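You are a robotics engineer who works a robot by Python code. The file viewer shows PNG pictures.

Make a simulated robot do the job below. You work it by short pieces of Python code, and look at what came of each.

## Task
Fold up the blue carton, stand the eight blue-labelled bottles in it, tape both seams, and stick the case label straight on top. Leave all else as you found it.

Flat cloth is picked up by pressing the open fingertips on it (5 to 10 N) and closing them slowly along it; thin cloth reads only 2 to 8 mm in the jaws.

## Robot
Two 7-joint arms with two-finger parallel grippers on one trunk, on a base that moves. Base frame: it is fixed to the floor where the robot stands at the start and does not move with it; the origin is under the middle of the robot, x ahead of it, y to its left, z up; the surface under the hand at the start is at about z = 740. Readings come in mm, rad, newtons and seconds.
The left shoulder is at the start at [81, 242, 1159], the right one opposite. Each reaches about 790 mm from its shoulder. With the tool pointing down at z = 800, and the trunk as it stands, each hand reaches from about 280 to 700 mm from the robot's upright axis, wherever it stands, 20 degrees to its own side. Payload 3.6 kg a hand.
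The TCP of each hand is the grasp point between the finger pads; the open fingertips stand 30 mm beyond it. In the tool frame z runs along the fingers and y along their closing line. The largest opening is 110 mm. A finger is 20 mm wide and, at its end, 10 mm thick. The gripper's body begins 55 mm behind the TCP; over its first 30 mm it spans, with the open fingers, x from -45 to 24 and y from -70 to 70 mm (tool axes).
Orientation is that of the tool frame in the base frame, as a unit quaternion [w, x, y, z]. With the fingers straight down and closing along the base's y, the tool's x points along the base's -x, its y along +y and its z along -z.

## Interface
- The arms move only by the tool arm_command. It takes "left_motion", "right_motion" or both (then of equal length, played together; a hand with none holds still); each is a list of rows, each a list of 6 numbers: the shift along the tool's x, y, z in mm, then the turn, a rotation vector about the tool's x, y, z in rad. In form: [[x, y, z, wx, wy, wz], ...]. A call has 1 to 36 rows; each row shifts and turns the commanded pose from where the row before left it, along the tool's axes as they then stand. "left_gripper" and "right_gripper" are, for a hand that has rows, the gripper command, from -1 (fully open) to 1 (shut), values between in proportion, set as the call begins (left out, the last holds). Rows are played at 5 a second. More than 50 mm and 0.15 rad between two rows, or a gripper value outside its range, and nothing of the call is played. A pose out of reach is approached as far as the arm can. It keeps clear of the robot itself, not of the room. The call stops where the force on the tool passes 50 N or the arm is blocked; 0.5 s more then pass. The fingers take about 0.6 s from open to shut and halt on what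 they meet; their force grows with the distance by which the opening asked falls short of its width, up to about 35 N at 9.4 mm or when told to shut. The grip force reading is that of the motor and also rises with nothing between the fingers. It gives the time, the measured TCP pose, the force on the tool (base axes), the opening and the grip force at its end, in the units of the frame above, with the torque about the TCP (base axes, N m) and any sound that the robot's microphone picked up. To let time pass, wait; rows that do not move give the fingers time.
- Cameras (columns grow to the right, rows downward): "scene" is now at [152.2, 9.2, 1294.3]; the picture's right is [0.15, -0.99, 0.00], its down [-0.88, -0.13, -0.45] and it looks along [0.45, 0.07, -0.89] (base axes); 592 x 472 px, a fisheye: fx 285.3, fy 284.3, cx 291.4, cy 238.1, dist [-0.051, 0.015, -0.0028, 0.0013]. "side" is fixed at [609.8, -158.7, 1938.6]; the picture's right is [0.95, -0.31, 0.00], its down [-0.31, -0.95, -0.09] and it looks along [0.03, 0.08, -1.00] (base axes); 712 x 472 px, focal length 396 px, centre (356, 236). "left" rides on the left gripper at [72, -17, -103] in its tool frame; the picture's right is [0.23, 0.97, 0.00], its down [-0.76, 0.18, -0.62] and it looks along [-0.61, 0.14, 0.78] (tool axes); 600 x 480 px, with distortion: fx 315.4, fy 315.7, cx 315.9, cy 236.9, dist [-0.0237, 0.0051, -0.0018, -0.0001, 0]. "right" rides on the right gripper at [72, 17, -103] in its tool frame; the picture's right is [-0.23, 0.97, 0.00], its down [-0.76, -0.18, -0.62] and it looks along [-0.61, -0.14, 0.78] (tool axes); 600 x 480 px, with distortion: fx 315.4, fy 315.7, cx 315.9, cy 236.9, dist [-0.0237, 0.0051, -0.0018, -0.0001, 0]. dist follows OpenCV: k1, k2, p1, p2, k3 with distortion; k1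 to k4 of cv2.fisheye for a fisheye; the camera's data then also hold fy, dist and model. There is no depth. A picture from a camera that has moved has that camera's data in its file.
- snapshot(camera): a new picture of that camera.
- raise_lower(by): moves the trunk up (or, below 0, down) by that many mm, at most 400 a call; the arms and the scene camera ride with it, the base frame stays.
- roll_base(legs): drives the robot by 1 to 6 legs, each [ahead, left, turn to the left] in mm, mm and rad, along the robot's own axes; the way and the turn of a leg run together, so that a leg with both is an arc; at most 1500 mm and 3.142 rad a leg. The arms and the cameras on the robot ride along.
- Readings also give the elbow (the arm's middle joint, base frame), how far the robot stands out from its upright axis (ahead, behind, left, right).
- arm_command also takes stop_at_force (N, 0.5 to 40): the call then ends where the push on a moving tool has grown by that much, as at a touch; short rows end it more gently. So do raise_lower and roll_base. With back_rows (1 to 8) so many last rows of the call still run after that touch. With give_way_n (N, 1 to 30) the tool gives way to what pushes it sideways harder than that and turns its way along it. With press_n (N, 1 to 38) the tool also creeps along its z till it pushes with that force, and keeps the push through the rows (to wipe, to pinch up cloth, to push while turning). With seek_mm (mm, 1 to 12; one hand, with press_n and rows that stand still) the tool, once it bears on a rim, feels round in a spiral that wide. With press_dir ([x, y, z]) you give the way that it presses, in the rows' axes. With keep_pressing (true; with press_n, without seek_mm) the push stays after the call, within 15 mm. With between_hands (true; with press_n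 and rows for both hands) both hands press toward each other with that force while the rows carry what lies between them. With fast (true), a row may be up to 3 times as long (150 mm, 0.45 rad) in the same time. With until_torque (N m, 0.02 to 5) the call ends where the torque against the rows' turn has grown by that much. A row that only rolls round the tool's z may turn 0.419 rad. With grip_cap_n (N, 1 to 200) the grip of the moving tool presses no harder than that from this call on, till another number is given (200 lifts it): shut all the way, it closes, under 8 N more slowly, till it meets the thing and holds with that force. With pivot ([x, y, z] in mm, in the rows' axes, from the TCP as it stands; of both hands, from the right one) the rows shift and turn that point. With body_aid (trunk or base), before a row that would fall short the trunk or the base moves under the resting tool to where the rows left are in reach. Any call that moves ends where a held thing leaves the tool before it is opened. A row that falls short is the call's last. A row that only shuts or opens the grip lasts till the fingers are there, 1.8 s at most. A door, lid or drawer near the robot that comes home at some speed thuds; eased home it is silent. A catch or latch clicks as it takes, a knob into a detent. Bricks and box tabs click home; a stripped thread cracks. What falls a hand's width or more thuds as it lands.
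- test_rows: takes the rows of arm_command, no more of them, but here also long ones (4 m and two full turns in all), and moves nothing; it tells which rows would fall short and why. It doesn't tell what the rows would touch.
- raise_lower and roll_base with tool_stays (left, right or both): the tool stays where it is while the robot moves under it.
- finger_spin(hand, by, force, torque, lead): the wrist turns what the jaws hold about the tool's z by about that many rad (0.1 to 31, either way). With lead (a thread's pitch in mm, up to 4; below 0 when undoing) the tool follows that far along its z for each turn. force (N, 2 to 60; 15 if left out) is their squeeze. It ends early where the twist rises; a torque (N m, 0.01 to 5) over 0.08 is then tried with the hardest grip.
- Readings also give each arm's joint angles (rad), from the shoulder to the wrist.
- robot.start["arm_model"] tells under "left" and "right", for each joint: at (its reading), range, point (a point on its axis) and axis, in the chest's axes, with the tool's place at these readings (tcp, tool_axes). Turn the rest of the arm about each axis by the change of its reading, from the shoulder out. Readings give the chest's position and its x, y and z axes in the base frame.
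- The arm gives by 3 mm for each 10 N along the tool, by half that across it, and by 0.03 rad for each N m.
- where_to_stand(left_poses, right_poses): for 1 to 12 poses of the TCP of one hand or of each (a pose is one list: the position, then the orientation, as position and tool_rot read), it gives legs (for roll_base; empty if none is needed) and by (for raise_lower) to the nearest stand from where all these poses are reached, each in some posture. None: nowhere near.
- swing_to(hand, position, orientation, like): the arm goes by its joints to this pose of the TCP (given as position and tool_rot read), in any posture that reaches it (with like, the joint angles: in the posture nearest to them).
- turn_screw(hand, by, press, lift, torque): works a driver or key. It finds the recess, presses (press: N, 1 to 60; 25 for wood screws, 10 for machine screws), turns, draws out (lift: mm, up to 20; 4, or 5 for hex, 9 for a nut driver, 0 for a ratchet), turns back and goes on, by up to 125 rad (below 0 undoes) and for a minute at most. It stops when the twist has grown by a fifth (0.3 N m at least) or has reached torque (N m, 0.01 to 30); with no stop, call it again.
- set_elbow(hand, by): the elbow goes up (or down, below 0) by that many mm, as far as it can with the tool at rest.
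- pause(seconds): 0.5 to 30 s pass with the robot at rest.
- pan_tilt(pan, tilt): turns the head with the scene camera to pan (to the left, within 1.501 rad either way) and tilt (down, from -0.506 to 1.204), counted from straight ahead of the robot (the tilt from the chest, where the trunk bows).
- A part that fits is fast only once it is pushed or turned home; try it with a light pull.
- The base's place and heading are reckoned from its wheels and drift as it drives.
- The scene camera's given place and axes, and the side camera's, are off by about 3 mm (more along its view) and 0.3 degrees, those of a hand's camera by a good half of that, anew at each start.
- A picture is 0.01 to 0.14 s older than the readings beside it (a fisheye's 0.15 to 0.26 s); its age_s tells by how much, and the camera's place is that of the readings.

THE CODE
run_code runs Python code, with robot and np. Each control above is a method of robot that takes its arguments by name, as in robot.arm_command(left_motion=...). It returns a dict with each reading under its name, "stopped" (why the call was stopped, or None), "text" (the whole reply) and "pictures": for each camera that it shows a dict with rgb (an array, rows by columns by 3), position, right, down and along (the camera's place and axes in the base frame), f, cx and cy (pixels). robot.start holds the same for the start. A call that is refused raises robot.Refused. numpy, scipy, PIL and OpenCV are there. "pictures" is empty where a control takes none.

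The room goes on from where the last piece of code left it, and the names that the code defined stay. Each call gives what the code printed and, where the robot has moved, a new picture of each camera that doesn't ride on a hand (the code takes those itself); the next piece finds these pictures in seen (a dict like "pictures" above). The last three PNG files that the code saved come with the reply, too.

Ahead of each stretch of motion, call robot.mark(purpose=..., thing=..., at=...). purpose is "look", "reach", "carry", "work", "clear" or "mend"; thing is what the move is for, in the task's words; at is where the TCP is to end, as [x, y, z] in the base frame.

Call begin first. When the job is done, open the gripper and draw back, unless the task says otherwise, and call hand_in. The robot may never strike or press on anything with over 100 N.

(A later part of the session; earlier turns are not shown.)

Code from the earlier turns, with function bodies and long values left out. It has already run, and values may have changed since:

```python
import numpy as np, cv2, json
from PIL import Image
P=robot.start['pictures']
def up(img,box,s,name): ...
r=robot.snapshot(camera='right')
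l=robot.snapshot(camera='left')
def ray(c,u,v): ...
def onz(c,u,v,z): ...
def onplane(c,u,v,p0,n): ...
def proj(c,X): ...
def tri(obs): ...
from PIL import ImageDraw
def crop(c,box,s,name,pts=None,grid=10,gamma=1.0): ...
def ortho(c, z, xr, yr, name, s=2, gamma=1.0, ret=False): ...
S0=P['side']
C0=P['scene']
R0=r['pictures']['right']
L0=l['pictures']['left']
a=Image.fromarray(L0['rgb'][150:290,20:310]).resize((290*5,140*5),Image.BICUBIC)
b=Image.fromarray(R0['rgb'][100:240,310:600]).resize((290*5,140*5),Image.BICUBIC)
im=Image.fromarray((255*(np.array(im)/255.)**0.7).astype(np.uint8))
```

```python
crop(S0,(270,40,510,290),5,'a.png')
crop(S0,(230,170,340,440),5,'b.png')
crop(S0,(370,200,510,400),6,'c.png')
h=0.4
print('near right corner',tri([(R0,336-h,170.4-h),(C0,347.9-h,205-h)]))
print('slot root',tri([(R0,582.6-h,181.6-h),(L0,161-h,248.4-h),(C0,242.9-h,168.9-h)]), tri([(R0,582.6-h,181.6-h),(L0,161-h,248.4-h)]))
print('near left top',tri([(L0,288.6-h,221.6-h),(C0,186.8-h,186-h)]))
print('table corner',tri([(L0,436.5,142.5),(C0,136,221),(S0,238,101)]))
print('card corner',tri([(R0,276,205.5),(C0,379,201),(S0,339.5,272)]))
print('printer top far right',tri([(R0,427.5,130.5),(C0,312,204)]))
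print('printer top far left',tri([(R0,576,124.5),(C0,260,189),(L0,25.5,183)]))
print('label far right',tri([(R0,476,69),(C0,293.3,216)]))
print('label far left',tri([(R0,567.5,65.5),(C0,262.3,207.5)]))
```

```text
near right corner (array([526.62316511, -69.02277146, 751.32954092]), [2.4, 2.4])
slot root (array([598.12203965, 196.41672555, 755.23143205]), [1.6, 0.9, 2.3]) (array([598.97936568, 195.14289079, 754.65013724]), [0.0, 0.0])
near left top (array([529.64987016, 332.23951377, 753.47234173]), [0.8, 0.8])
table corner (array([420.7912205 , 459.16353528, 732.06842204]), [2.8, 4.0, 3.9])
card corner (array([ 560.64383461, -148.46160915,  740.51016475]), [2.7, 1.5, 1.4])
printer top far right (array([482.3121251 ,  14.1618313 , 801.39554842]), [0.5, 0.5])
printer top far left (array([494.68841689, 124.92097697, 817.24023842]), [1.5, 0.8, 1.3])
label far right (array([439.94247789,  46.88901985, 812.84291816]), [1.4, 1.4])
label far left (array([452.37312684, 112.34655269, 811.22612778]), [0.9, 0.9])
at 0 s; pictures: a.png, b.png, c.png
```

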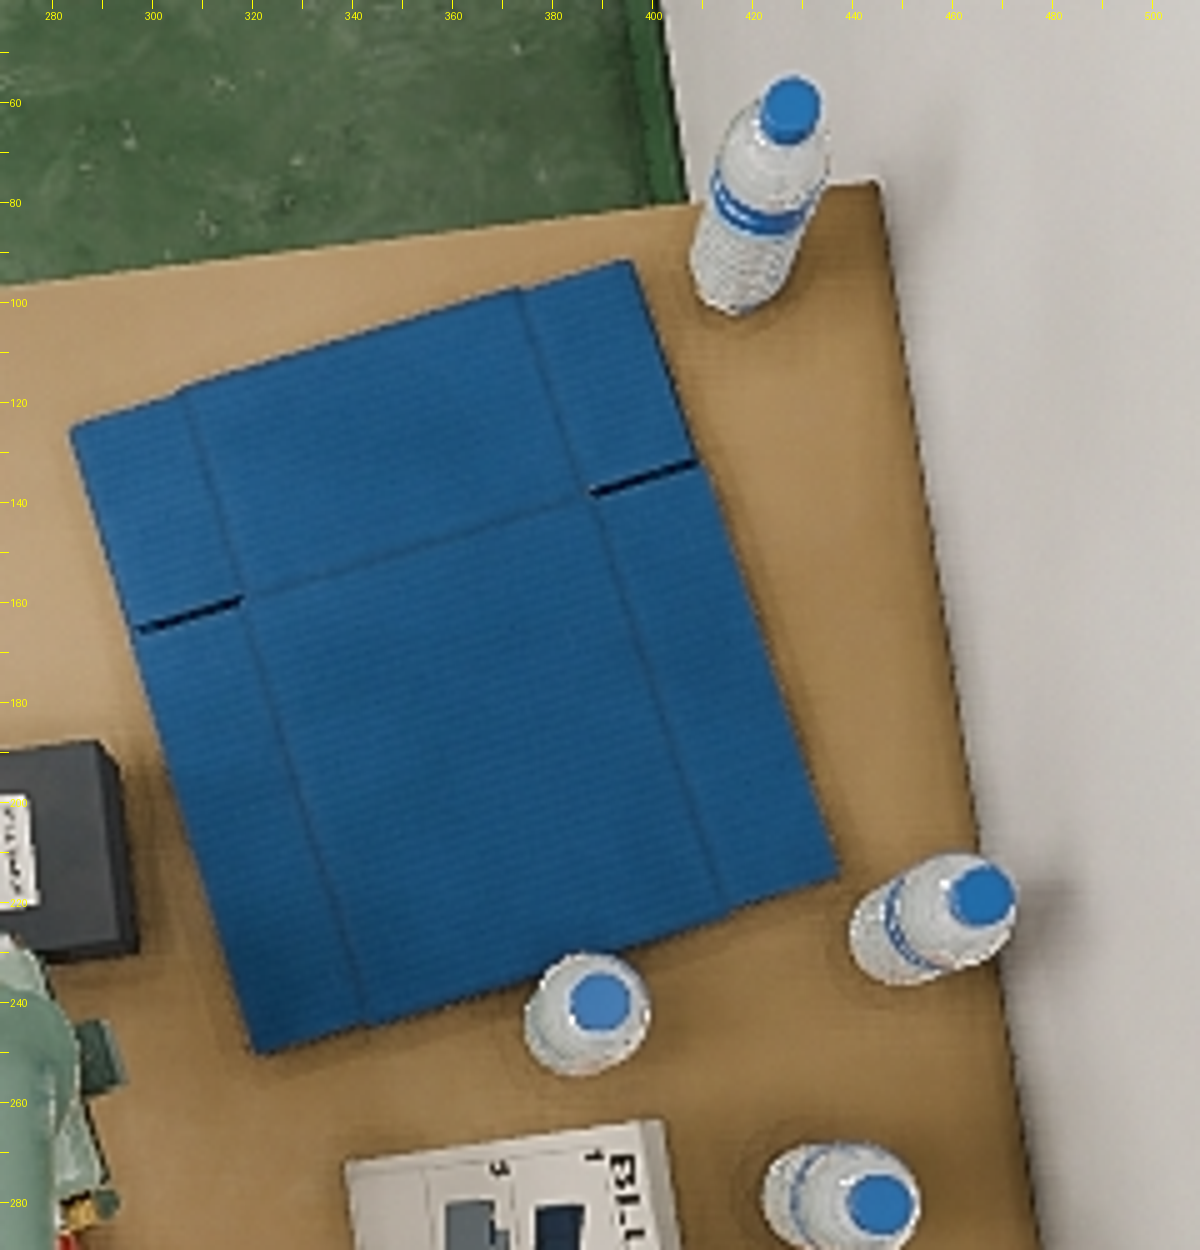

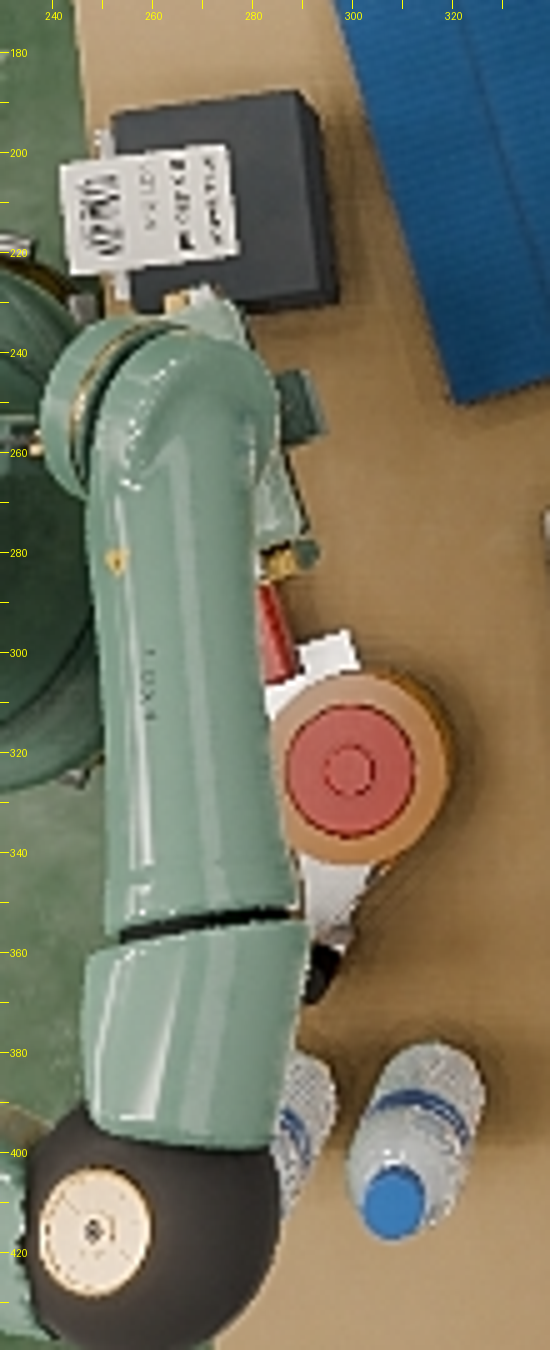

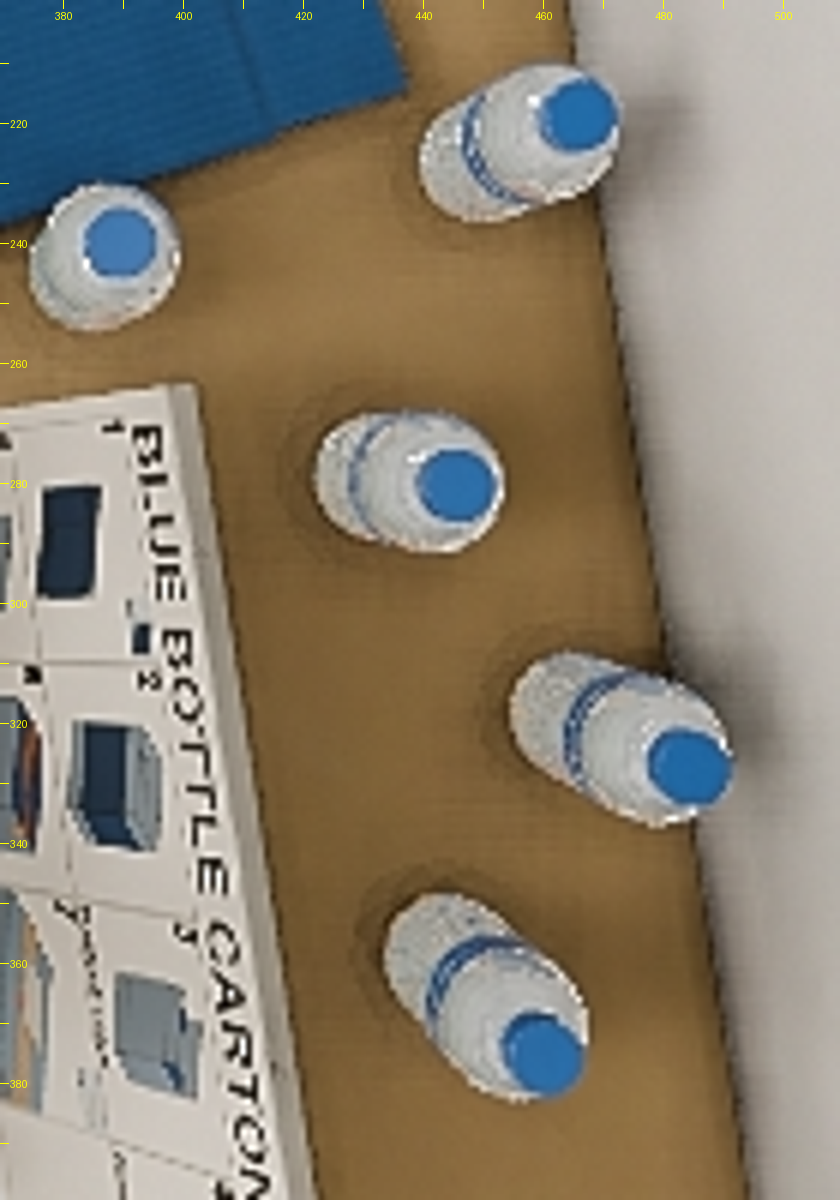

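```python
print('bottle farleft cap',tri([(S0,427.8,60.3),(C0,234,45.5)]))
print('bottle near1 cap',tri([(S0,308,411),(C0,535,241.5)]))
caps={'FL':(427.8,60.3),'B1':(389.3,239.7),'B2':(466.3,218.3),'B3':(446,280),'B4':(484.8,327.3),'B5':(460.3,375.5),'N1':(308,411)}
for k,v in caps.items(): print(k,onz(S0,*v,955).round(1))
print('N2',onz(C0,536,278.5,955),'N1',onz(C0,535,241.5,955))
print('card top right',tri([(S0,424.5,448.5),(C0,554,152)]))
print('card top left',onz(S0,397,264,1000), 'back foot',onz(S0,402,263,740),onz(S0,423,406,740))
print('card bottom right',onz(S0,358,417,740))
for nm,p in dict(tl=(238,101),tb=(445,75.5),b2=(504,471),f2=(274,471)).items(): print('table',nm,onz(S0,*p,740).round())
print('table right', onz(C0,552,348,740), onz(C0,541,192,740))
for nm,p in dict(nl=(283.5,125),fl=(395,91),fr=(437,215),nr=(320.5,250.3),cnl=(306,117.5),cfl=(373,97),cfr=(415,222),cnr=(342.5,244.5),s1=(318,159),s2=(387.5,138)).items(): print('carton',nm,onz(S0,*p,752).round(1))
print('roll hub',tri([(S0,299,323.3),(C0,430.5,252),(R0,94,117)]))
print('handle end',tri([(C0,344,256),(R0,303,13)]))
print('handle root',tri([(C0,404,262),(R0,150,60)]))
for nm,p in dict(a=(242,202),b=(274,198.3),c=(277,220),d=(243.5,224.3)).items(): print('label',nm,onz(S0,*p,812).round(1))
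for nm,p in dict(a=(244.5,248.7),b=(262.3,207.5),c=(293.3,216),d=(276.5,259)).items(): print('label',nm,onz(C0,*p,812).round(1))
print(robot.start['text'])
import inspect
print([m for m in dir(robot) if not m.startswith('_')])
```

```text
bottle farleft cap (array([961.63255239, 307.79760945, 936.38911163]), [2.1, 2.1])
bottle near1 cap (array([ 393.46974357, -447.19399216,  934.51209245]), [1.9, 1.9])
FL [955.  301.4 955. ]
B1 [ 712.5 -111.2  955. ]
B2 [ 913.  -119.7  955. ]
B3 [ 814.3 -249.2  955. ]
B4 [ 866.9 -387.2  955. ]
B5 [ 772.  -477.1  955. ]
N1 [ 396.5 -442.7  955. ]
N2 [ 304.90820873 -399.2802957   955.        ] N1 [ 380.57249179 -419.31306365  955.        ]
card top right (array([ 634.77614263, -588.74702212,  999.9563098 ]), [1.7, 1.7])
card top left [ 706.93192565 -173.72196014 1000.        ] back foot [ 749.17347952 -179.68595504  740.        ] [ 674.66626996 -595.20544787  740.        ]
card bottom right [ 483.83597647 -566.02654205  740.        ]
table tl [421. 459. 740.]
table tb [1066.  338.  740.]
table b2 [ 839. -840.  740.]
table f2 [ 206. -634.  740.]
table right [ 195.43893385 -712.0101102   740.        ] [ 748.32866101 -825.70631713  740.        ]
carton nl [535.1 336.4 752. ]
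carton fl [896.9 333.5 752. ]
carton fr [894.6 -74.8 752. ]
carton nr [527.2 -67.9 752. ]
carton cnl [608.2 337.7 752. ]
carton cfl [825.8 336.2 752. ]
carton cfr [824.4 -74.4 752. ]
carton cnr [595.3 -71.7 752. ]
carton s1 [604.2 201.3 752. ]
carton s2 [827.5 198.3 752. ]
roll hub (array([ 408.78881103, -249.85248143,  801.22035065]), [1.7, 3.7, 3.9])
handle end (array([380.86974234, -65.18264469, 785.68448117]), [3.8, 3.8])
handle root (array([ 380.6218172 , -186.38190481,  796.71303758]), [1.9, 1.9])
label a [358.2 130.  812. ]
label b [449.  111.9 812. ]
label c [438.9  48.9 812. ]
label d [343.9  66.7 812. ]
label a [357.7 128.4 812. ]
label b [452.8 112.7 812. ]
label c [441.7  47.9 812. ]
label d [346.1  65.2 812. ]
clock: 0.0
left_position: [402.3, 331.9, 924.4]
left_tool_rot: [0.0, 0.0, 1.0, 0.0]
left_force: [0.2, 0.8, -0.3]
left_torque: [-0.02, -0.03, 0.05]
left_opening: 110.1
left_finger_force: 0.0
left_joint angles: [-0.506, 2.267, 0.248, 2.157, 2.051, -0.99, 1.098]
left_elbow: [234.4, 479.4, 1303.0]
right_position: [440.4, -74.4, 962.2]
right_tool_rot: [0.001, -0.001, 1.0, 0.0]
right_force: [0.3, -0.6, -0.2]
right_torque: [0.02, 0.02, 0.0]
right_opening: 110.0
right_finger_force: 0.0
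right_joint angles: [1.977, 0.431, -1.864, 1.904, -1.892, 1.576, -2.185]
right_elbow: [369.6, -349.9, 1219.7]
trunk travel left (down, up): [-275.0, 488.0]
robot x, y, heading: [1.8, -2.9, -0.002]
stands out: [499.0, 270.0, 555.0, 411.0]
chest position: [62.7, 0.9, 1162.4]
chest axes: [[0.9852, 0.0, -0.1713], [0.0, 1.0, -0.0001], [0.1713, 0.0001, 0.9852]]
head pan, tilt: [0.145, 1.103]
['Refused', 'start']
at 0 s; pictures: none, as the robot has not moved
```

```python
crop(S0,(0,100,320,472),3.5,'a.png',gamma=0.7,grid=20)
crop(C0,(0,0,592,472),2.4,'b.png',gamma=0.7,grid=20)
for z in (900,1000,1100,1200): print(z,onz(S0,187,280,z).round())
for z in (200,300,400,600,700): print(z,onz(S0,252,262,z).round())
print(robot.where_to_stand(left_poses=[[672,350,770,0,0,1,0]],right_poses=[[630,-85,770,0,0,1,0]]))
print(robot.test_rows(right_motion=[[-190,-10,190,0,0,0]]))
```

```text
900 [183. -46. 900.]
1000 [ 224.  -57. 1000.]
1100 [ 265.  -67. 1100.]
1200 [ 306.  -78. 1200.]
200 [188.  18. 200.]
300 [212.   8. 300.]
400 [236.  -2. 400.]
600 [285. -23. 600.]
700 [309. -33. 700.]
{'stopped': None, 'text': 'legs: [[150.0, 75.0, 0.0]]\nby: 0.0', 'legs': [[150.0, 75.0, 0.0]], 'by': 0.0, 'pictures': {}}
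{'stopped': None, 'text': 'right hand would fall short: row 1 (row 1: joint 7 at its end (1 is at the shoulder); short by 8.0 mm and 0.0 rad; another posture of the arm reaches the last pose; with body_aid the robot looks for a place from which the rows are in reach)', 'right hand would fall short': 'row 1 (row 1: joint 7 at its end (1 is at the shoulder); short by 8.0 mm and 0.0 rad; another posture of the arm reaches the last pose; with body_aid the robot looks for a place from which the rows are in reach)', 'pictures': {}}
at 0 s; pictures: scene, side, a.png, b.png
```

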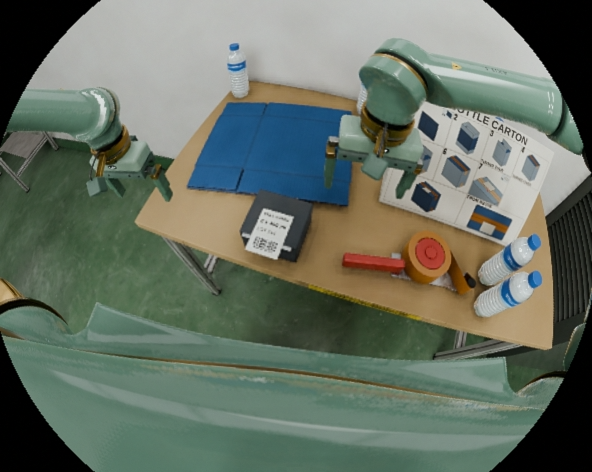

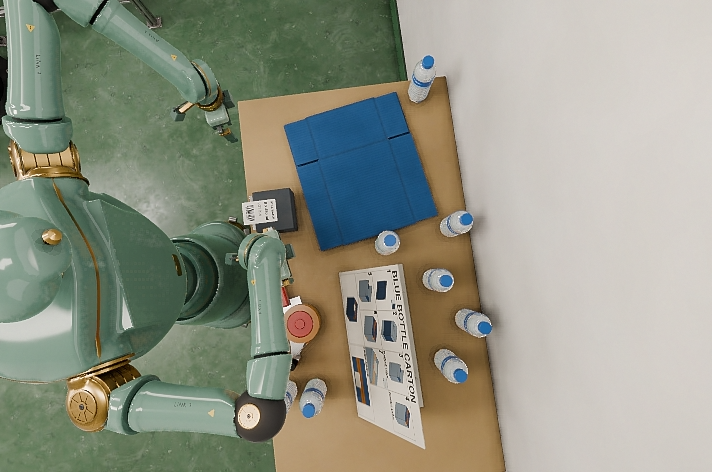

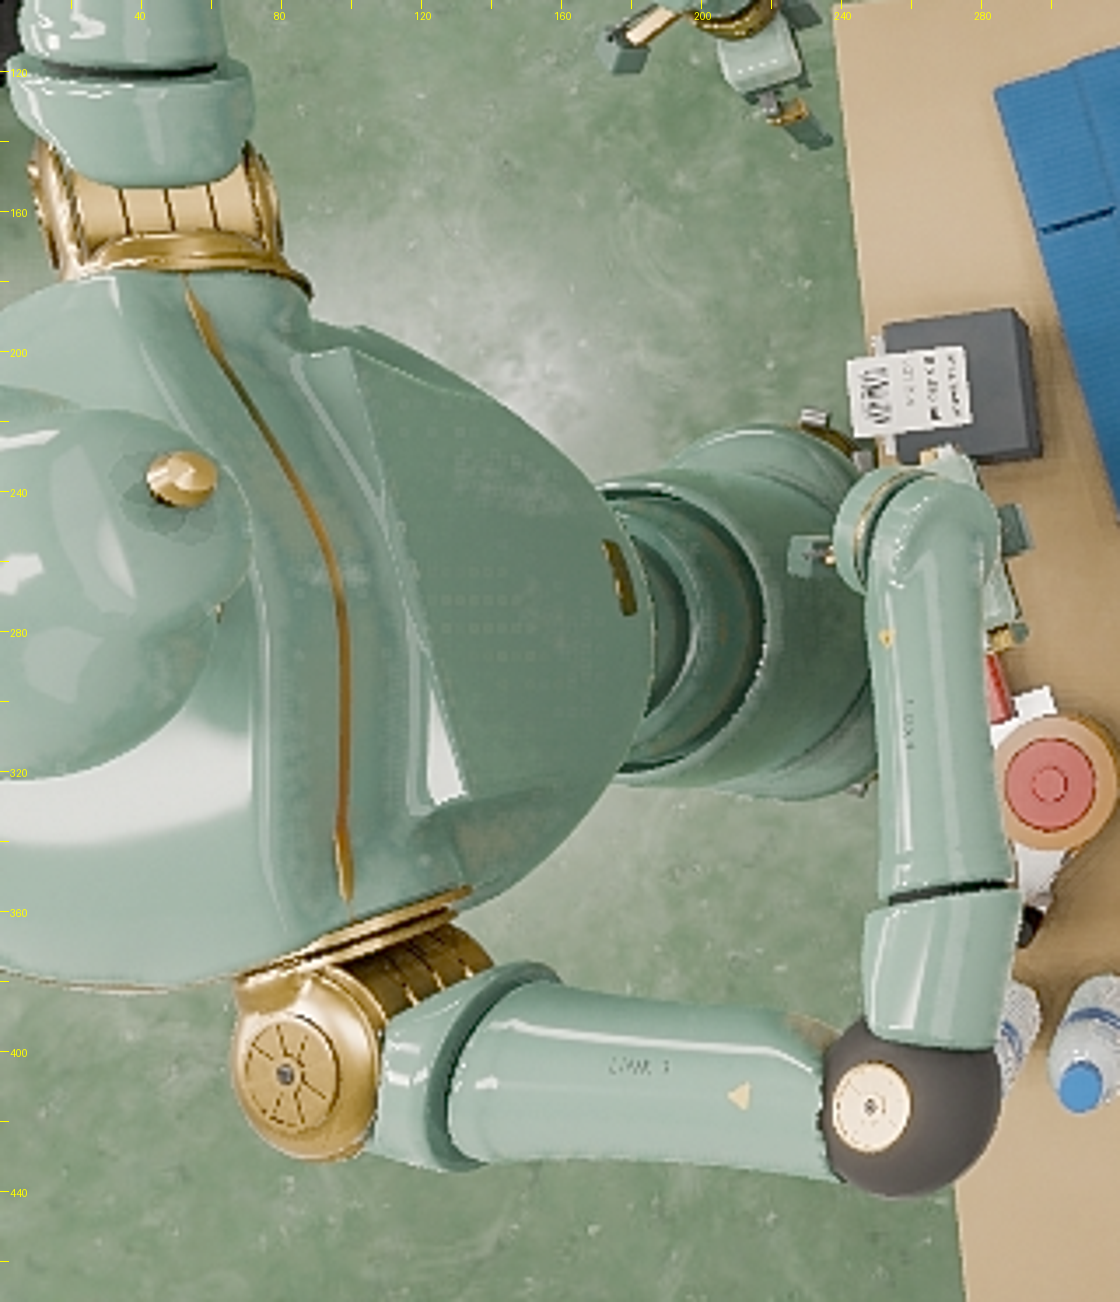

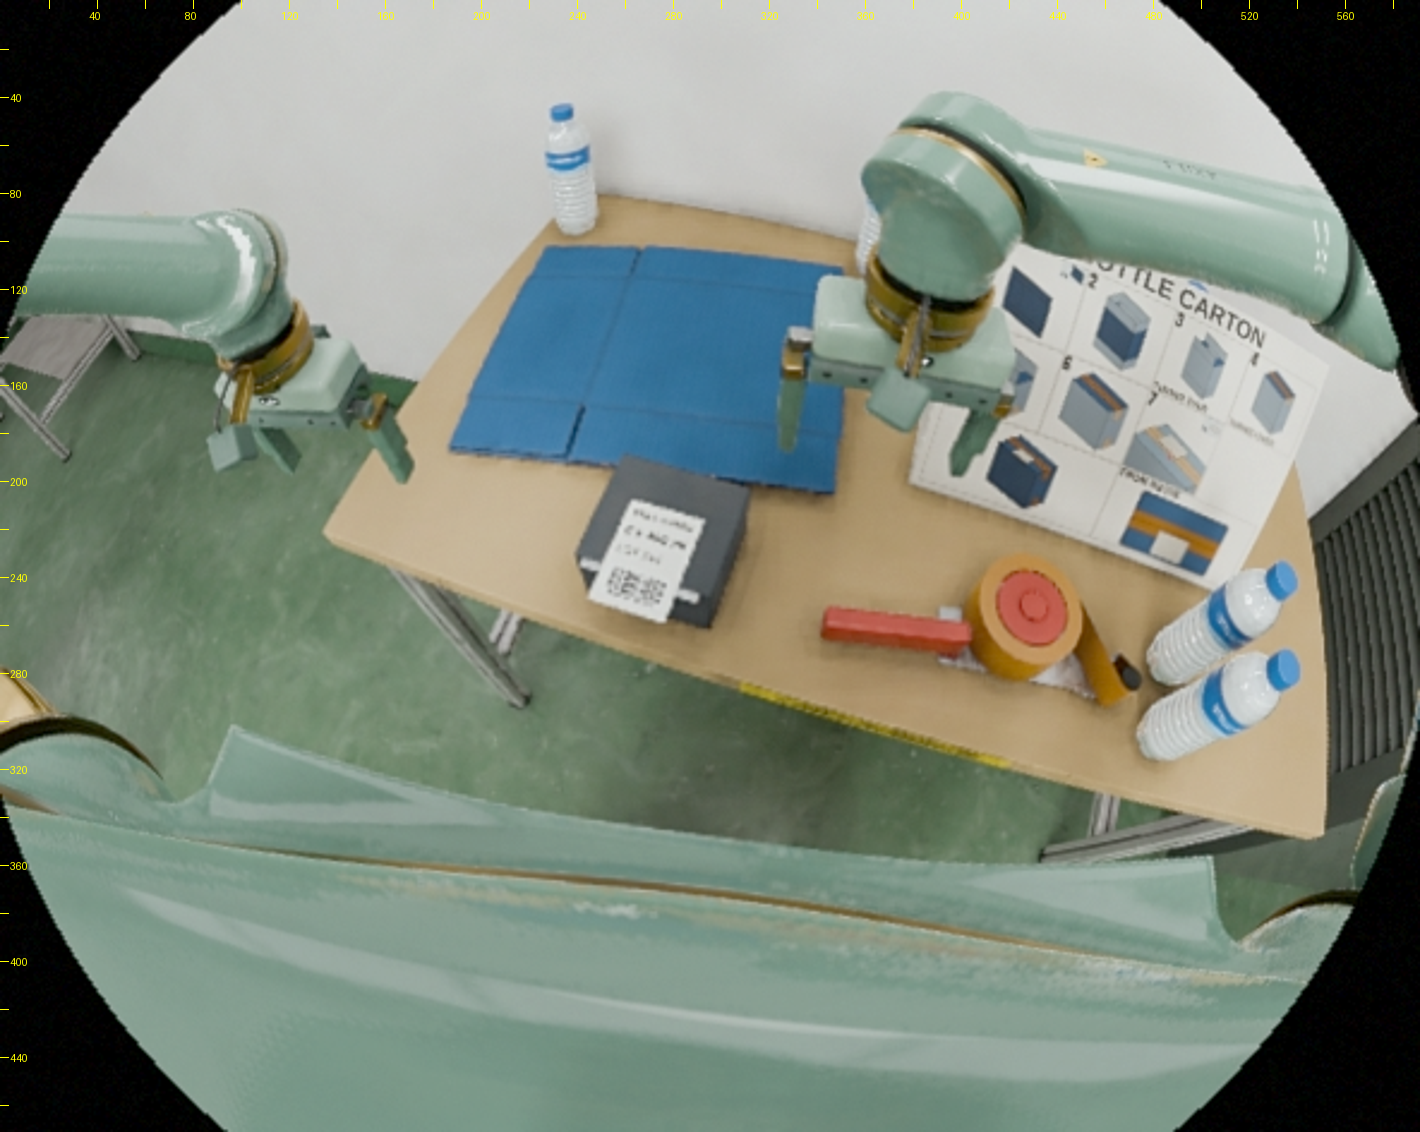

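```python
lib = r'''
import numpy as np
from scipy.spatial.transform import Rotation as Rot, Slerp
from scipy.optimize import least_squares
np.set_printoptions(precision=2,suppress=True,linewidth=170)
A=np.array
def unit(v): v=A(v,float); return v/np.linalg.norm(v)
def q2R(q): return Rot.from_quat([q[1],q[2],q[3],q[0]]).as_matrix()
def R2q(R): x,y,z,w=Rot.from_matrix(R).as_quat(); return [float(w),float(x),float(y),float(z)]
def rv(v): return Rot.from_rotvec(A(v,float)).as_matrix()
def Rx(d): return rv([np.radians(d),0,0])
def Ry(d): return rv([0,np.radians(d),0])
def Rz(d): return rv([0,0,np.radians(d)])
RD=A([[-1,0,0],[0,1,0],[0,0,-1.]])
def fr_zy(z,y):
    z=unit(z); y=A(y,float); y=unit(y-z*(y@z)); return np.stack([np.cross(y,z),y,z],1)
def fr_zx(z,x):
    z=unit(z); x=A(x,float); x=unit(x-z*(x@z)); return np.stack([x,np.cross(z,x),z],1)
AM=robot.start['arm_model']
ST={k:v for k,v in robot.start.items()}
def upd(r):
    for k,v in r.items():
        if k not in('pictures','text'): ST[k]=v
    return r
def pose(h): return A(ST[h+'_position'],float), q2R(ST[h+'_tool_rot'])
def joints(h): return A(ST[h+'_joint angles'],float)
def chest(): return A(ST['chest position'],float), A(ST['chest axes'],float).T
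def chest_at(x,y,hd,dz=0):
    R=Rz(np.degrees(hd)); return R@A([61,3,1162.4+dz])+A([x,y,0]), R@A(robot.start['chest axes']).T
def _rod(a,t):
    K=A([[0,-a[2],a[1]],[a[2],0,-a[0]],[-a[1],a[0],0]]); return np.eye(3)+np.sin(t)*K+(1-np.cos(t))*K@K
_M={h:dict(at=A(AM[h]['at']),pt=A(AM[h]['point']),ax=A([unit(a) for a in AM[h]['axis']]),rg=A(AM[h]['range']),tcp=A(AM[h]['tcp']),R=Rot.from_matrix(A(AM[h]['tool_axes']).T).as_matrix()) for h in('left','right')}
def fk(h,q,ch=None):
    m=_M[h]; cp,cR=ch if ch is not None else chest()
    R=cR.copy(); t=cp.copy(); pts=[];axs=[]
    for i in range(7):
        pts.append(R@m['pt'][i]+t); axs.append(R@m['ax'][i])
        Ri=_rod(m['ax'][i],q[i]-m['at'][i]); t=t+R@(m['pt'][i]-Ri@m['pt'][i]); R=R@Ri
    return R@m['tcp']+t, R@m['R'], A(pts), A(axs)
def margin(h,q): rg=_M[h]['rg']; return np.minimum(q-rg[:,0],rg[:,1]-q)
def ikstep(h,q,p,R,ch=None,it=60,null=0.15):
    rg=_M[h]['rg']; mid=rg.mean(1); half=(rg[:,1]-rg[:,0])/2; q=A(q,float).copy()
    for k in range(it):
        P,RR,pts,axs=fk(h,q,ch)
        e=np.r_[(p-P)/250,Rot.from_matrix(R@RR.T).as_rotvec()]
        J=np.r_[np.cross(axs,P-pts).T/250,axs.T]
        if np.linalg.norm(e)<1e-3 and (k>6 or null==0): break
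        Ji=J.T@np.linalg.inv(J@J.T+1e-3*np.eye(6))
        x=(q-mid)/half; g=-null*x**5 if k<it-10 and k<7 else 0*x
        dq=Ji@e+(np.eye(7)-Ji@J)@g
        n=np.abs(dq).max(); 
        if n>0.4: dq*=0.4/n
        q=np.clip(q+dq,rg[:,0]+0.02,rg[:,1]-0.02)
    P,RR,_,_=fk(h,q,ch)
    return q,np.linalg.norm(p-P),np.linalg.norm(Rot.from_matrix(R@RR.T).as_rotvec())
def ikall(h,p,R,ch=None,n=40,seed=0):
    rs=np.random.RandomState(seed); rg=_M[h]['rg']; out=[]
    for i in range(n):
        q,ep,er=ikstep(h,rs.uniform(rg[:,0],rg[:,1]),A(p,float),R,ch)
        if ep<1 and er<0.01:
            for j in range(4): q,ep,er=ikstep(h,q,A(p,float),R,ch,null=0.5)
            if ep<1 and all(np.abs(q-o).max()>0.5 for o in out): out.append(q)
    out.sort(key=lambda q:-np.delete(margin(h,q),3).min())
    return out
def showik(h,p,R,ch=None,n=40,k=6):
    s=ikall(h,p,R,ch,n)
    for q in s[:k]: print('  ',h,q,'marg %.2f'%np.delete(margin(h,q),3).min(),'elbow',fk(h,q,ch)[2][3].round())
    if not s: print('  ',h,'none')
    return s
def follow(h,q,poses,ch=None,verbose=True):
    out=[]
    for p,R in poses:
        q,ep,er=ikstep(h,q,A(p,float),R,ch); out.append((q,ep,er))
    if verbose:
        Q=A([o[0] for o in out]); print('  ',h,'err %.1f %.3f'%(max(o[1] for o in out),max(o[2] for o in out)),'minmarg',A([margin(h,x) for x in Q]).min(0),'end',Q[-1],'jump %.2f'%(np.abs(np.diff(Q,axis=0)).max() if len(Q)>1 else 0))
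    return out
def dense(start,wps,step=40,ang=0.13,n=None,smooth=0):
    """poses along start->waypoints; corners rounded if smooth (mm)"""
    W=[start]+[(A(p,float),R) for p,R in wps]; Ps=[W[0][0]];Rs=[W[0][1]];S=[0.]
    for (p0,R0),(p1,R1) in zip(W[:-1],W[1:]):
        w=Rot.from_matrix(R0.T@R1).as_rotvec(); c=max(np.linalg.norm(p1-p0)/step,np.linalg.norm(w)/ang,1e-4)
        m=max(2,int(c*10))
        for i in range(1,m+1): Ps.append(p0+(p1-p0)*i/m); Rs.append(R0@rv(w*i/m)); S.append(S[-1]+c/m)
    Ps=A(Ps);S=A(S)
    if smooth:
        k=int(smooth/step*10); Q=Ps.copy()
        for i in range(len(Ps)):
            j=min(k,i,len(Ps)-1-i); Q[i]=Ps[i-j:i+j+1].mean(0)
        Ps=Q
    N=n or max(1,int(np.ceil(S[-1]-1e-6)))
    sl=Slerp(S,Rot.from_matrix(A(Rs))); ts=np.linspace(0,S[-1],N+1)[1:]; ts[-1]=S[-1]
    return [(A([np.interp(t,S,Ps[:,k]) for k in range(3)]),sl(t).as_matrix()) for t in ts]
def torows(start,poses):
    p,R=start; rows=[]
    for p1,R1 in poses:
        rows.append([float(x) for x in np.r_[R.T@(p1-p),Rot.from_matrix(R.T@R1).as_rotvec()]]); p,R=p1,R1
    return rows
CMD={}
def cur(h): return CMD.get(h) or pose(h)
def rep(r,hs=('left','right')):
    print('t',r.get('clock'),'stopped:',r.get('stopped'),*[f'{k}: {v}' for k,v in r.items() if k not in robot.start and k!='pictures'])
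    for h in hs:
        if h+'_position' in r: print(' ',h,r[h+'_position'],'F',r[h+'_force'],'T',r[h+'_torque'],'open',r[h+'_opening'],r[h+'_finger_force'],'q',A(r[h+'_joint angles']))
def grip(w): return float(np.clip(1-2*w/110,-1,1))
def play(L=None,R=None,lg=None,rg=None,test=False,quiet=False,**kw):
    """L,R: lists of absolute poses, one per row"""
    D={h:list(x) for h,x in(('left',L),('right',R)) if x}
    N=max(len(x) for x in D.values())
    for h in D: D[h]+= [D[h][-1]]*(N-len(D[h]))
    rows={h:torows(cur(h),D[h]) for h in D}
    if test:
        st=int(np.ceil(N/36)); idx=list(range(N-1,-1,-st))[::-1]
        r=robot.test_rows(**{h+'_motion':torows(cur(h),[D[h][i] for i in idx]) for h in D}); print('test',N,'rows:',r['text']); return r
    for i in range(0,N,36):
        a={h+'_motion':rows[h][i:i+36] for h in D}
        if i==0:
            if lg is not None: a['left_gripper']=lg
            if rg is not None: a['right_gripper']=rg
        r=upd(robot.arm_command(**a,**kw))
        if r['stopped']: break
    for h in D:
        if r['stopped'] or 'press_n' in kw or 'give_way_n' in kw or 'body_aid' in kw: CMD.pop(h,None)
        else: CMD[h]=D[h][-1]
    if not quiet:
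        rep(r,tuple(D))
        for h in D:
            p,Rm=pose(h); print('   err',h,p-D[h][-1][0],'%.3f'%np.linalg.norm(Rot.from_matrix(Rm.T@D[h][-1][1]).as_rotvec()))
    return r
def go(L=None,R=None,step=40,ang=0.13,smooth=0,hold=0,**kw):
    """L,R: lists of waypoints; both hands finish together"""
    D={h:x for h,x in(('left',L),('right',R)) if x}
    N=max(len(dense(cur(h),D[h],step,ang)) for h in D)
    E={h:dense(cur(h),D[h],step,ang,N,smooth) for h in D}
    for h in E: E[h]+=[E[h][-1]]*hold
    return play(E.get('left'),E.get('right'),**kw)
def swing(h,p,R,like=None):
    kw={} if like is None else dict(like=[float(x) for x in like])
    r=upd(robot.swing_to(hand=h,position=[float(x) for x in p],orientation=R2q(R),**kw)); CMD.pop(h,None); rep(r,(h,)); return r
def roll(legs,**kw):
    r=upd(robot.roll_base(legs=[[float(x) for x in l] for l in legs],**kw)); CMD.clear(); rep(r); print('  base',r['robot x, y, heading']); return r
def leg_to(x,y,hd):
    X,Y,H=ST['robot x, y, heading']; d=Rz(-np.degrees(H))@A([x-X,y-Y,0]); t=hd-H
    if abs(t)>1e-4:
        M=A([[np.sin(t),np.cos(t)-1],[1-np.cos(t),np.sin(t)]])/t; d=np.linalg.solve(M,d[:2])
    return [d[0],d[1],t]
def lift(by,**kw):
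    r=upd(robot.raise_lower(by=float(by),**kw)); CMD.clear(); rep(r); print('  chest',r['chest position'],r['chest axes'][0]); return r
def mark(purpose,thing,at): robot.mark(purpose=purpose,thing=thing,at=[float(x) for x in at])
def snap(c): return robot.snapshot(camera=c)['pictures'][c]
'''
open('lib.py','w').write(lib); exec(lib)
for h in('left','right'): print(fk(h,joints(h))[0],pose(h)[0])
ch=chest_at(130,170,0)
RR=Rx(15)@RD
print('right push start'); showik('right',[615,-33,787],RR,ch)
print('right push end'); showik('right',[615,170,900],RR,ch)
for tilt,sg in((70,-1),(60,1)):
    t=np.radians(tilt); RL=fr_zx([0,-np.sin(t),-np.cos(t)],[0,0,sg])
    print('left',tilt,sg); showik('left',A([665,340,751])-30*RL[:,2],RL,ch)
```

```text
[402.17 333.22 926.17] [402.3 331.9 924.4]
[440.02 -73.08 962.59] [440.4 -74.4 962.2]
right push start
   right [ 0.99  0.77 -1.11  1.67  1.7  -1.58  1.23] marg 1.16 elbow [ 395. -267. 1002.]
   right [ 1.51  0.8  -1.85  1.67 -1.9   1.1  -2.6 ] marg 0.40 elbow [ 438. -274. 1096.]
   right [ 0.52 -0.06  0.1   1.67  2.17  2.71  1.99] marg 0.15 elbow [343. -53. 876.]
right push end
   right [ 1.42  0.34 -1.39  1.63  1.86 -1.69  1.77] marg 0.74 elbow [ 500. -144. 1067.]
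   right [ 1.75  0.33 -1.81  1.63 -1.86  1.27 -2.21] marg 0.73 elbow [ 515. -142. 1153.]
left 70 -1
   left [ 1.05  0.59 -1.4   0.76 -0.87  1.46  0.65] marg 0.99 elbow [425. 564. 987.]
   left [ 0.87  0.52 -0.86  0.76 -1.41  1.61  0.74] marg 0.92 elbow [406. 550. 956.]
   left [ 0.74  0.23  0.05  0.76  2.05 -2.07 -1.15] marg 0.63 elbow [397. 486. 918.]
   left [ 1.32  0.54 -2.18  0.76 -2.47 -1.43 -1.93] marg 0.39 elbow [ 459.  554. 1029.]
   left [ 1.26 -0.1   2.    0.76  1.47  2.4  -0.28] marg 0.30 elbow [ 482.  410. 1004.]
   left [ 1.24 -0.11  1.95  0.76  0.22 -2.43 -1.56] marg 0.29 elbow [ 480.  408. 1000.]
left 60 1
   left [ 0.88  0.61 -0.93  0.99 -1.47  1.43 -2.14] marg 0.86 elbow [399. 573. 966.]
   left [ 0.7   0.38 -0.29  0.99  2.09 -1.81  2.05] marg 0.78 elbow [382. 522. 920.]
   left [ 1.5   0.57 -2.35  0.98 -2.56 -1.15  1.15] marg 0.21 elbow [ 471.  565. 1072.]
   left [ 1.37 -0.21  2.04  0.98 -0.12 -2.26  1.37] marg 0.19 elbow [ 495.  374. 1035.]
   left [ 1.34 -0.23  1.95  0.99  1.44  2.32  2.87] marg 0.13 elbow [ 491.  370. 1027.]
   left [ 0.78 -0.07  0.65  0.98  2.71  2.5  -2.9 ] marg 0.10 elbow [408. 409. 917.]
at 0 s; pictures: none, as the robot has not moved
```

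```python
RR=Ry(-15)@Rx(12)@RD
print(RR)
def hook(tipinner,R): return A(tipinner,float)+55*R[:,1]-30*R[:,2]
t=np.radians(70); RL=fr_zx([0,-np.sin(t),-np.cos(t)],[0,0,-1])
for b in[(130,170,0),(110,190,-0.1),(100,200,-0.19),(110,230,-0.19)]:
    ch=chest_at(*b); print(b)
    p0,R0_,_,_=fk('right',joints('right'),ch)
    W=[(hook([640,-80,830],RR),RR),(hook([640,-80,745],RR),RR)]+[(hook([640,64-137*np.cos(a),745+137*np.sin(a)],RR),RR) for a in np.radians(np.arange(15,136,15))]
    o=follow('right',joints('right'),dense((p0,R0_),W[:2]),ch)
    o=follow('right',o[-1][0],dense(W[1],W[2:]),ch)
    showik('left',A([675,340,751])-30*RL[:,2],RL,ch,n=15,k=2)
print(onz(C0,218,293,0),onz(C0,163,237,700))
```

```text
[[-0.97 -0.05  0.25]
 [ 0.    0.98  0.21]
 [-0.26  0.2  -0.94]]
(130, 170, 0)
   right err 0.0 0.000 minmarg [1.02 0.94 0.63 0.53 0.59 1.38 0.69] end [ 1.53  0.83 -1.94  1.8  -2.27  0.93 -2.25] jump 0.11
   right err 0.0 0.000 minmarg [1.14 0.58 0.64 0.57 0.61 1.62 0.75] end [ 1.77  0.18 -1.92  1.64 -2.17  1.18 -1.91] jump 0.11
   left [ 1.07  0.54 -1.4   0.65 -0.9   1.52  0.62] marg 0.94 elbow [434. 549. 986.]
   left [ 0.8   0.19  0.15  0.65  1.96 -2.11 -1.18] marg 0.59 elbow [413. 478. 930.]
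(110, 190, -0.1)
   right err 0.0 0.000 minmarg [1.03 0.91 0.61 0.61 0.78 1.38 0.52] end [ 1.56  0.67 -1.95  1.6  -2.08  0.89 -2.44] jump 0.12
   right err 0.0 0.000 minmarg [1.12 0.48 0.62 0.75 0.79 1.69 0.59] end [ 1.76  0.08 -1.92  1.48 -2.05  1.13 -2.08] jump 0.11
   left [ 1.04  0.64 -1.39  0.73 -0.81  1.44  0.64] marg 1.04 elbow [437. 566. 989.]
   left [ 0.74  0.24  0.18  0.73  1.99 -2.07 -1.16] marg 0.65 elbow [408. 487. 921.]
(100, 200, -0.19)
   right err 0.0 0.000 minmarg [1.03 0.88 0.61 0.65 0.88 1.39 0.4 ] end [ 1.57  0.52 -1.95  1.44 -1.96  0.89 -2.59] jump 0.12
   right err 0.0 0.000 minmarg [1.13 0.37 0.61 0.9  0.89 1.72 0.45] end [ 1.74 -0.03 -1.91  1.33 -1.97  1.12 -2.23] jump 0.10
   left [ 0.93  0.74 -1.22  0.83 -0.87  1.4   0.69] marg 1.14 elbow [435. 579. 985.]
   left [ 0.65  0.31  0.2   0.83  2.06 -2.04 -1.13] marg 0.71 elbow [403. 494. 911.]
(110, 230, -0.19)
   right err 0.0 0.000 minmarg [1.03 0.9  0.62 0.63 0.88 1.38 0.34] end [ 1.57  0.6  -1.95  1.48 -1.95  0.88 -2.64] jump 0.12
   right err 0.0 0.000 minmarg [1.12 0.47 0.62 0.84 0.86 1.72 0.4 ] end [ 1.76  0.07 -1.92  1.46 -2.01  1.11 -2.19] jump 0.10
   left [ 0.9   0.75 -1.22  0.96 -0.84  1.26  0.78] marg 1.15 elbow [441. 612. 983.]
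   left [ 0.59  0.29  0.13  0.96  2.05 -1.95 -1.11] marg 0.69 elbow [396. 518. 898.]
[452.94 409.75   0.  ] [404.27 375.54 700.  ]
at 0 s; pictures: none, as the robot has not moved
```

```python
mark('reach','blue carton',[549,85,962])
r=roll([leg_to(120,200,-0.1)])
R1=snap('right');L1=snap('left');C1=snap('scene');S1=snap('side')
Image.fromarray(R1['rgb']).resize((1200,960),Image.BICUBIC).save('a.png')
crop(S1,(240,250,360,440),7,'b.png')
ortho(C1,750,(250,1000),(-500,500),'c.png',s=1.5)
```

```text
t 2.3 stopped: None
  left [550.1, 491.8, 923.7] F [0.1, -0.5, -0.4] T [-0.01, 0.0, 0.0] open 110.1 0.0 q [-0.51  2.27  0.25  2.16  2.05 -0.99  1.1 ]
  right [549.5, 83.1, 961.9] F [0.0, 0.4, -0.4] T [-0.02, 0.02, -0.01] open 110.0 0.1 q [ 1.98  0.43 -1.86  1.9  -1.89  1.58 -2.19]
  base [121.3, 197.1, -0.097]
at 2 s; pictures: scene, side, a.png, b.png, c.png
```

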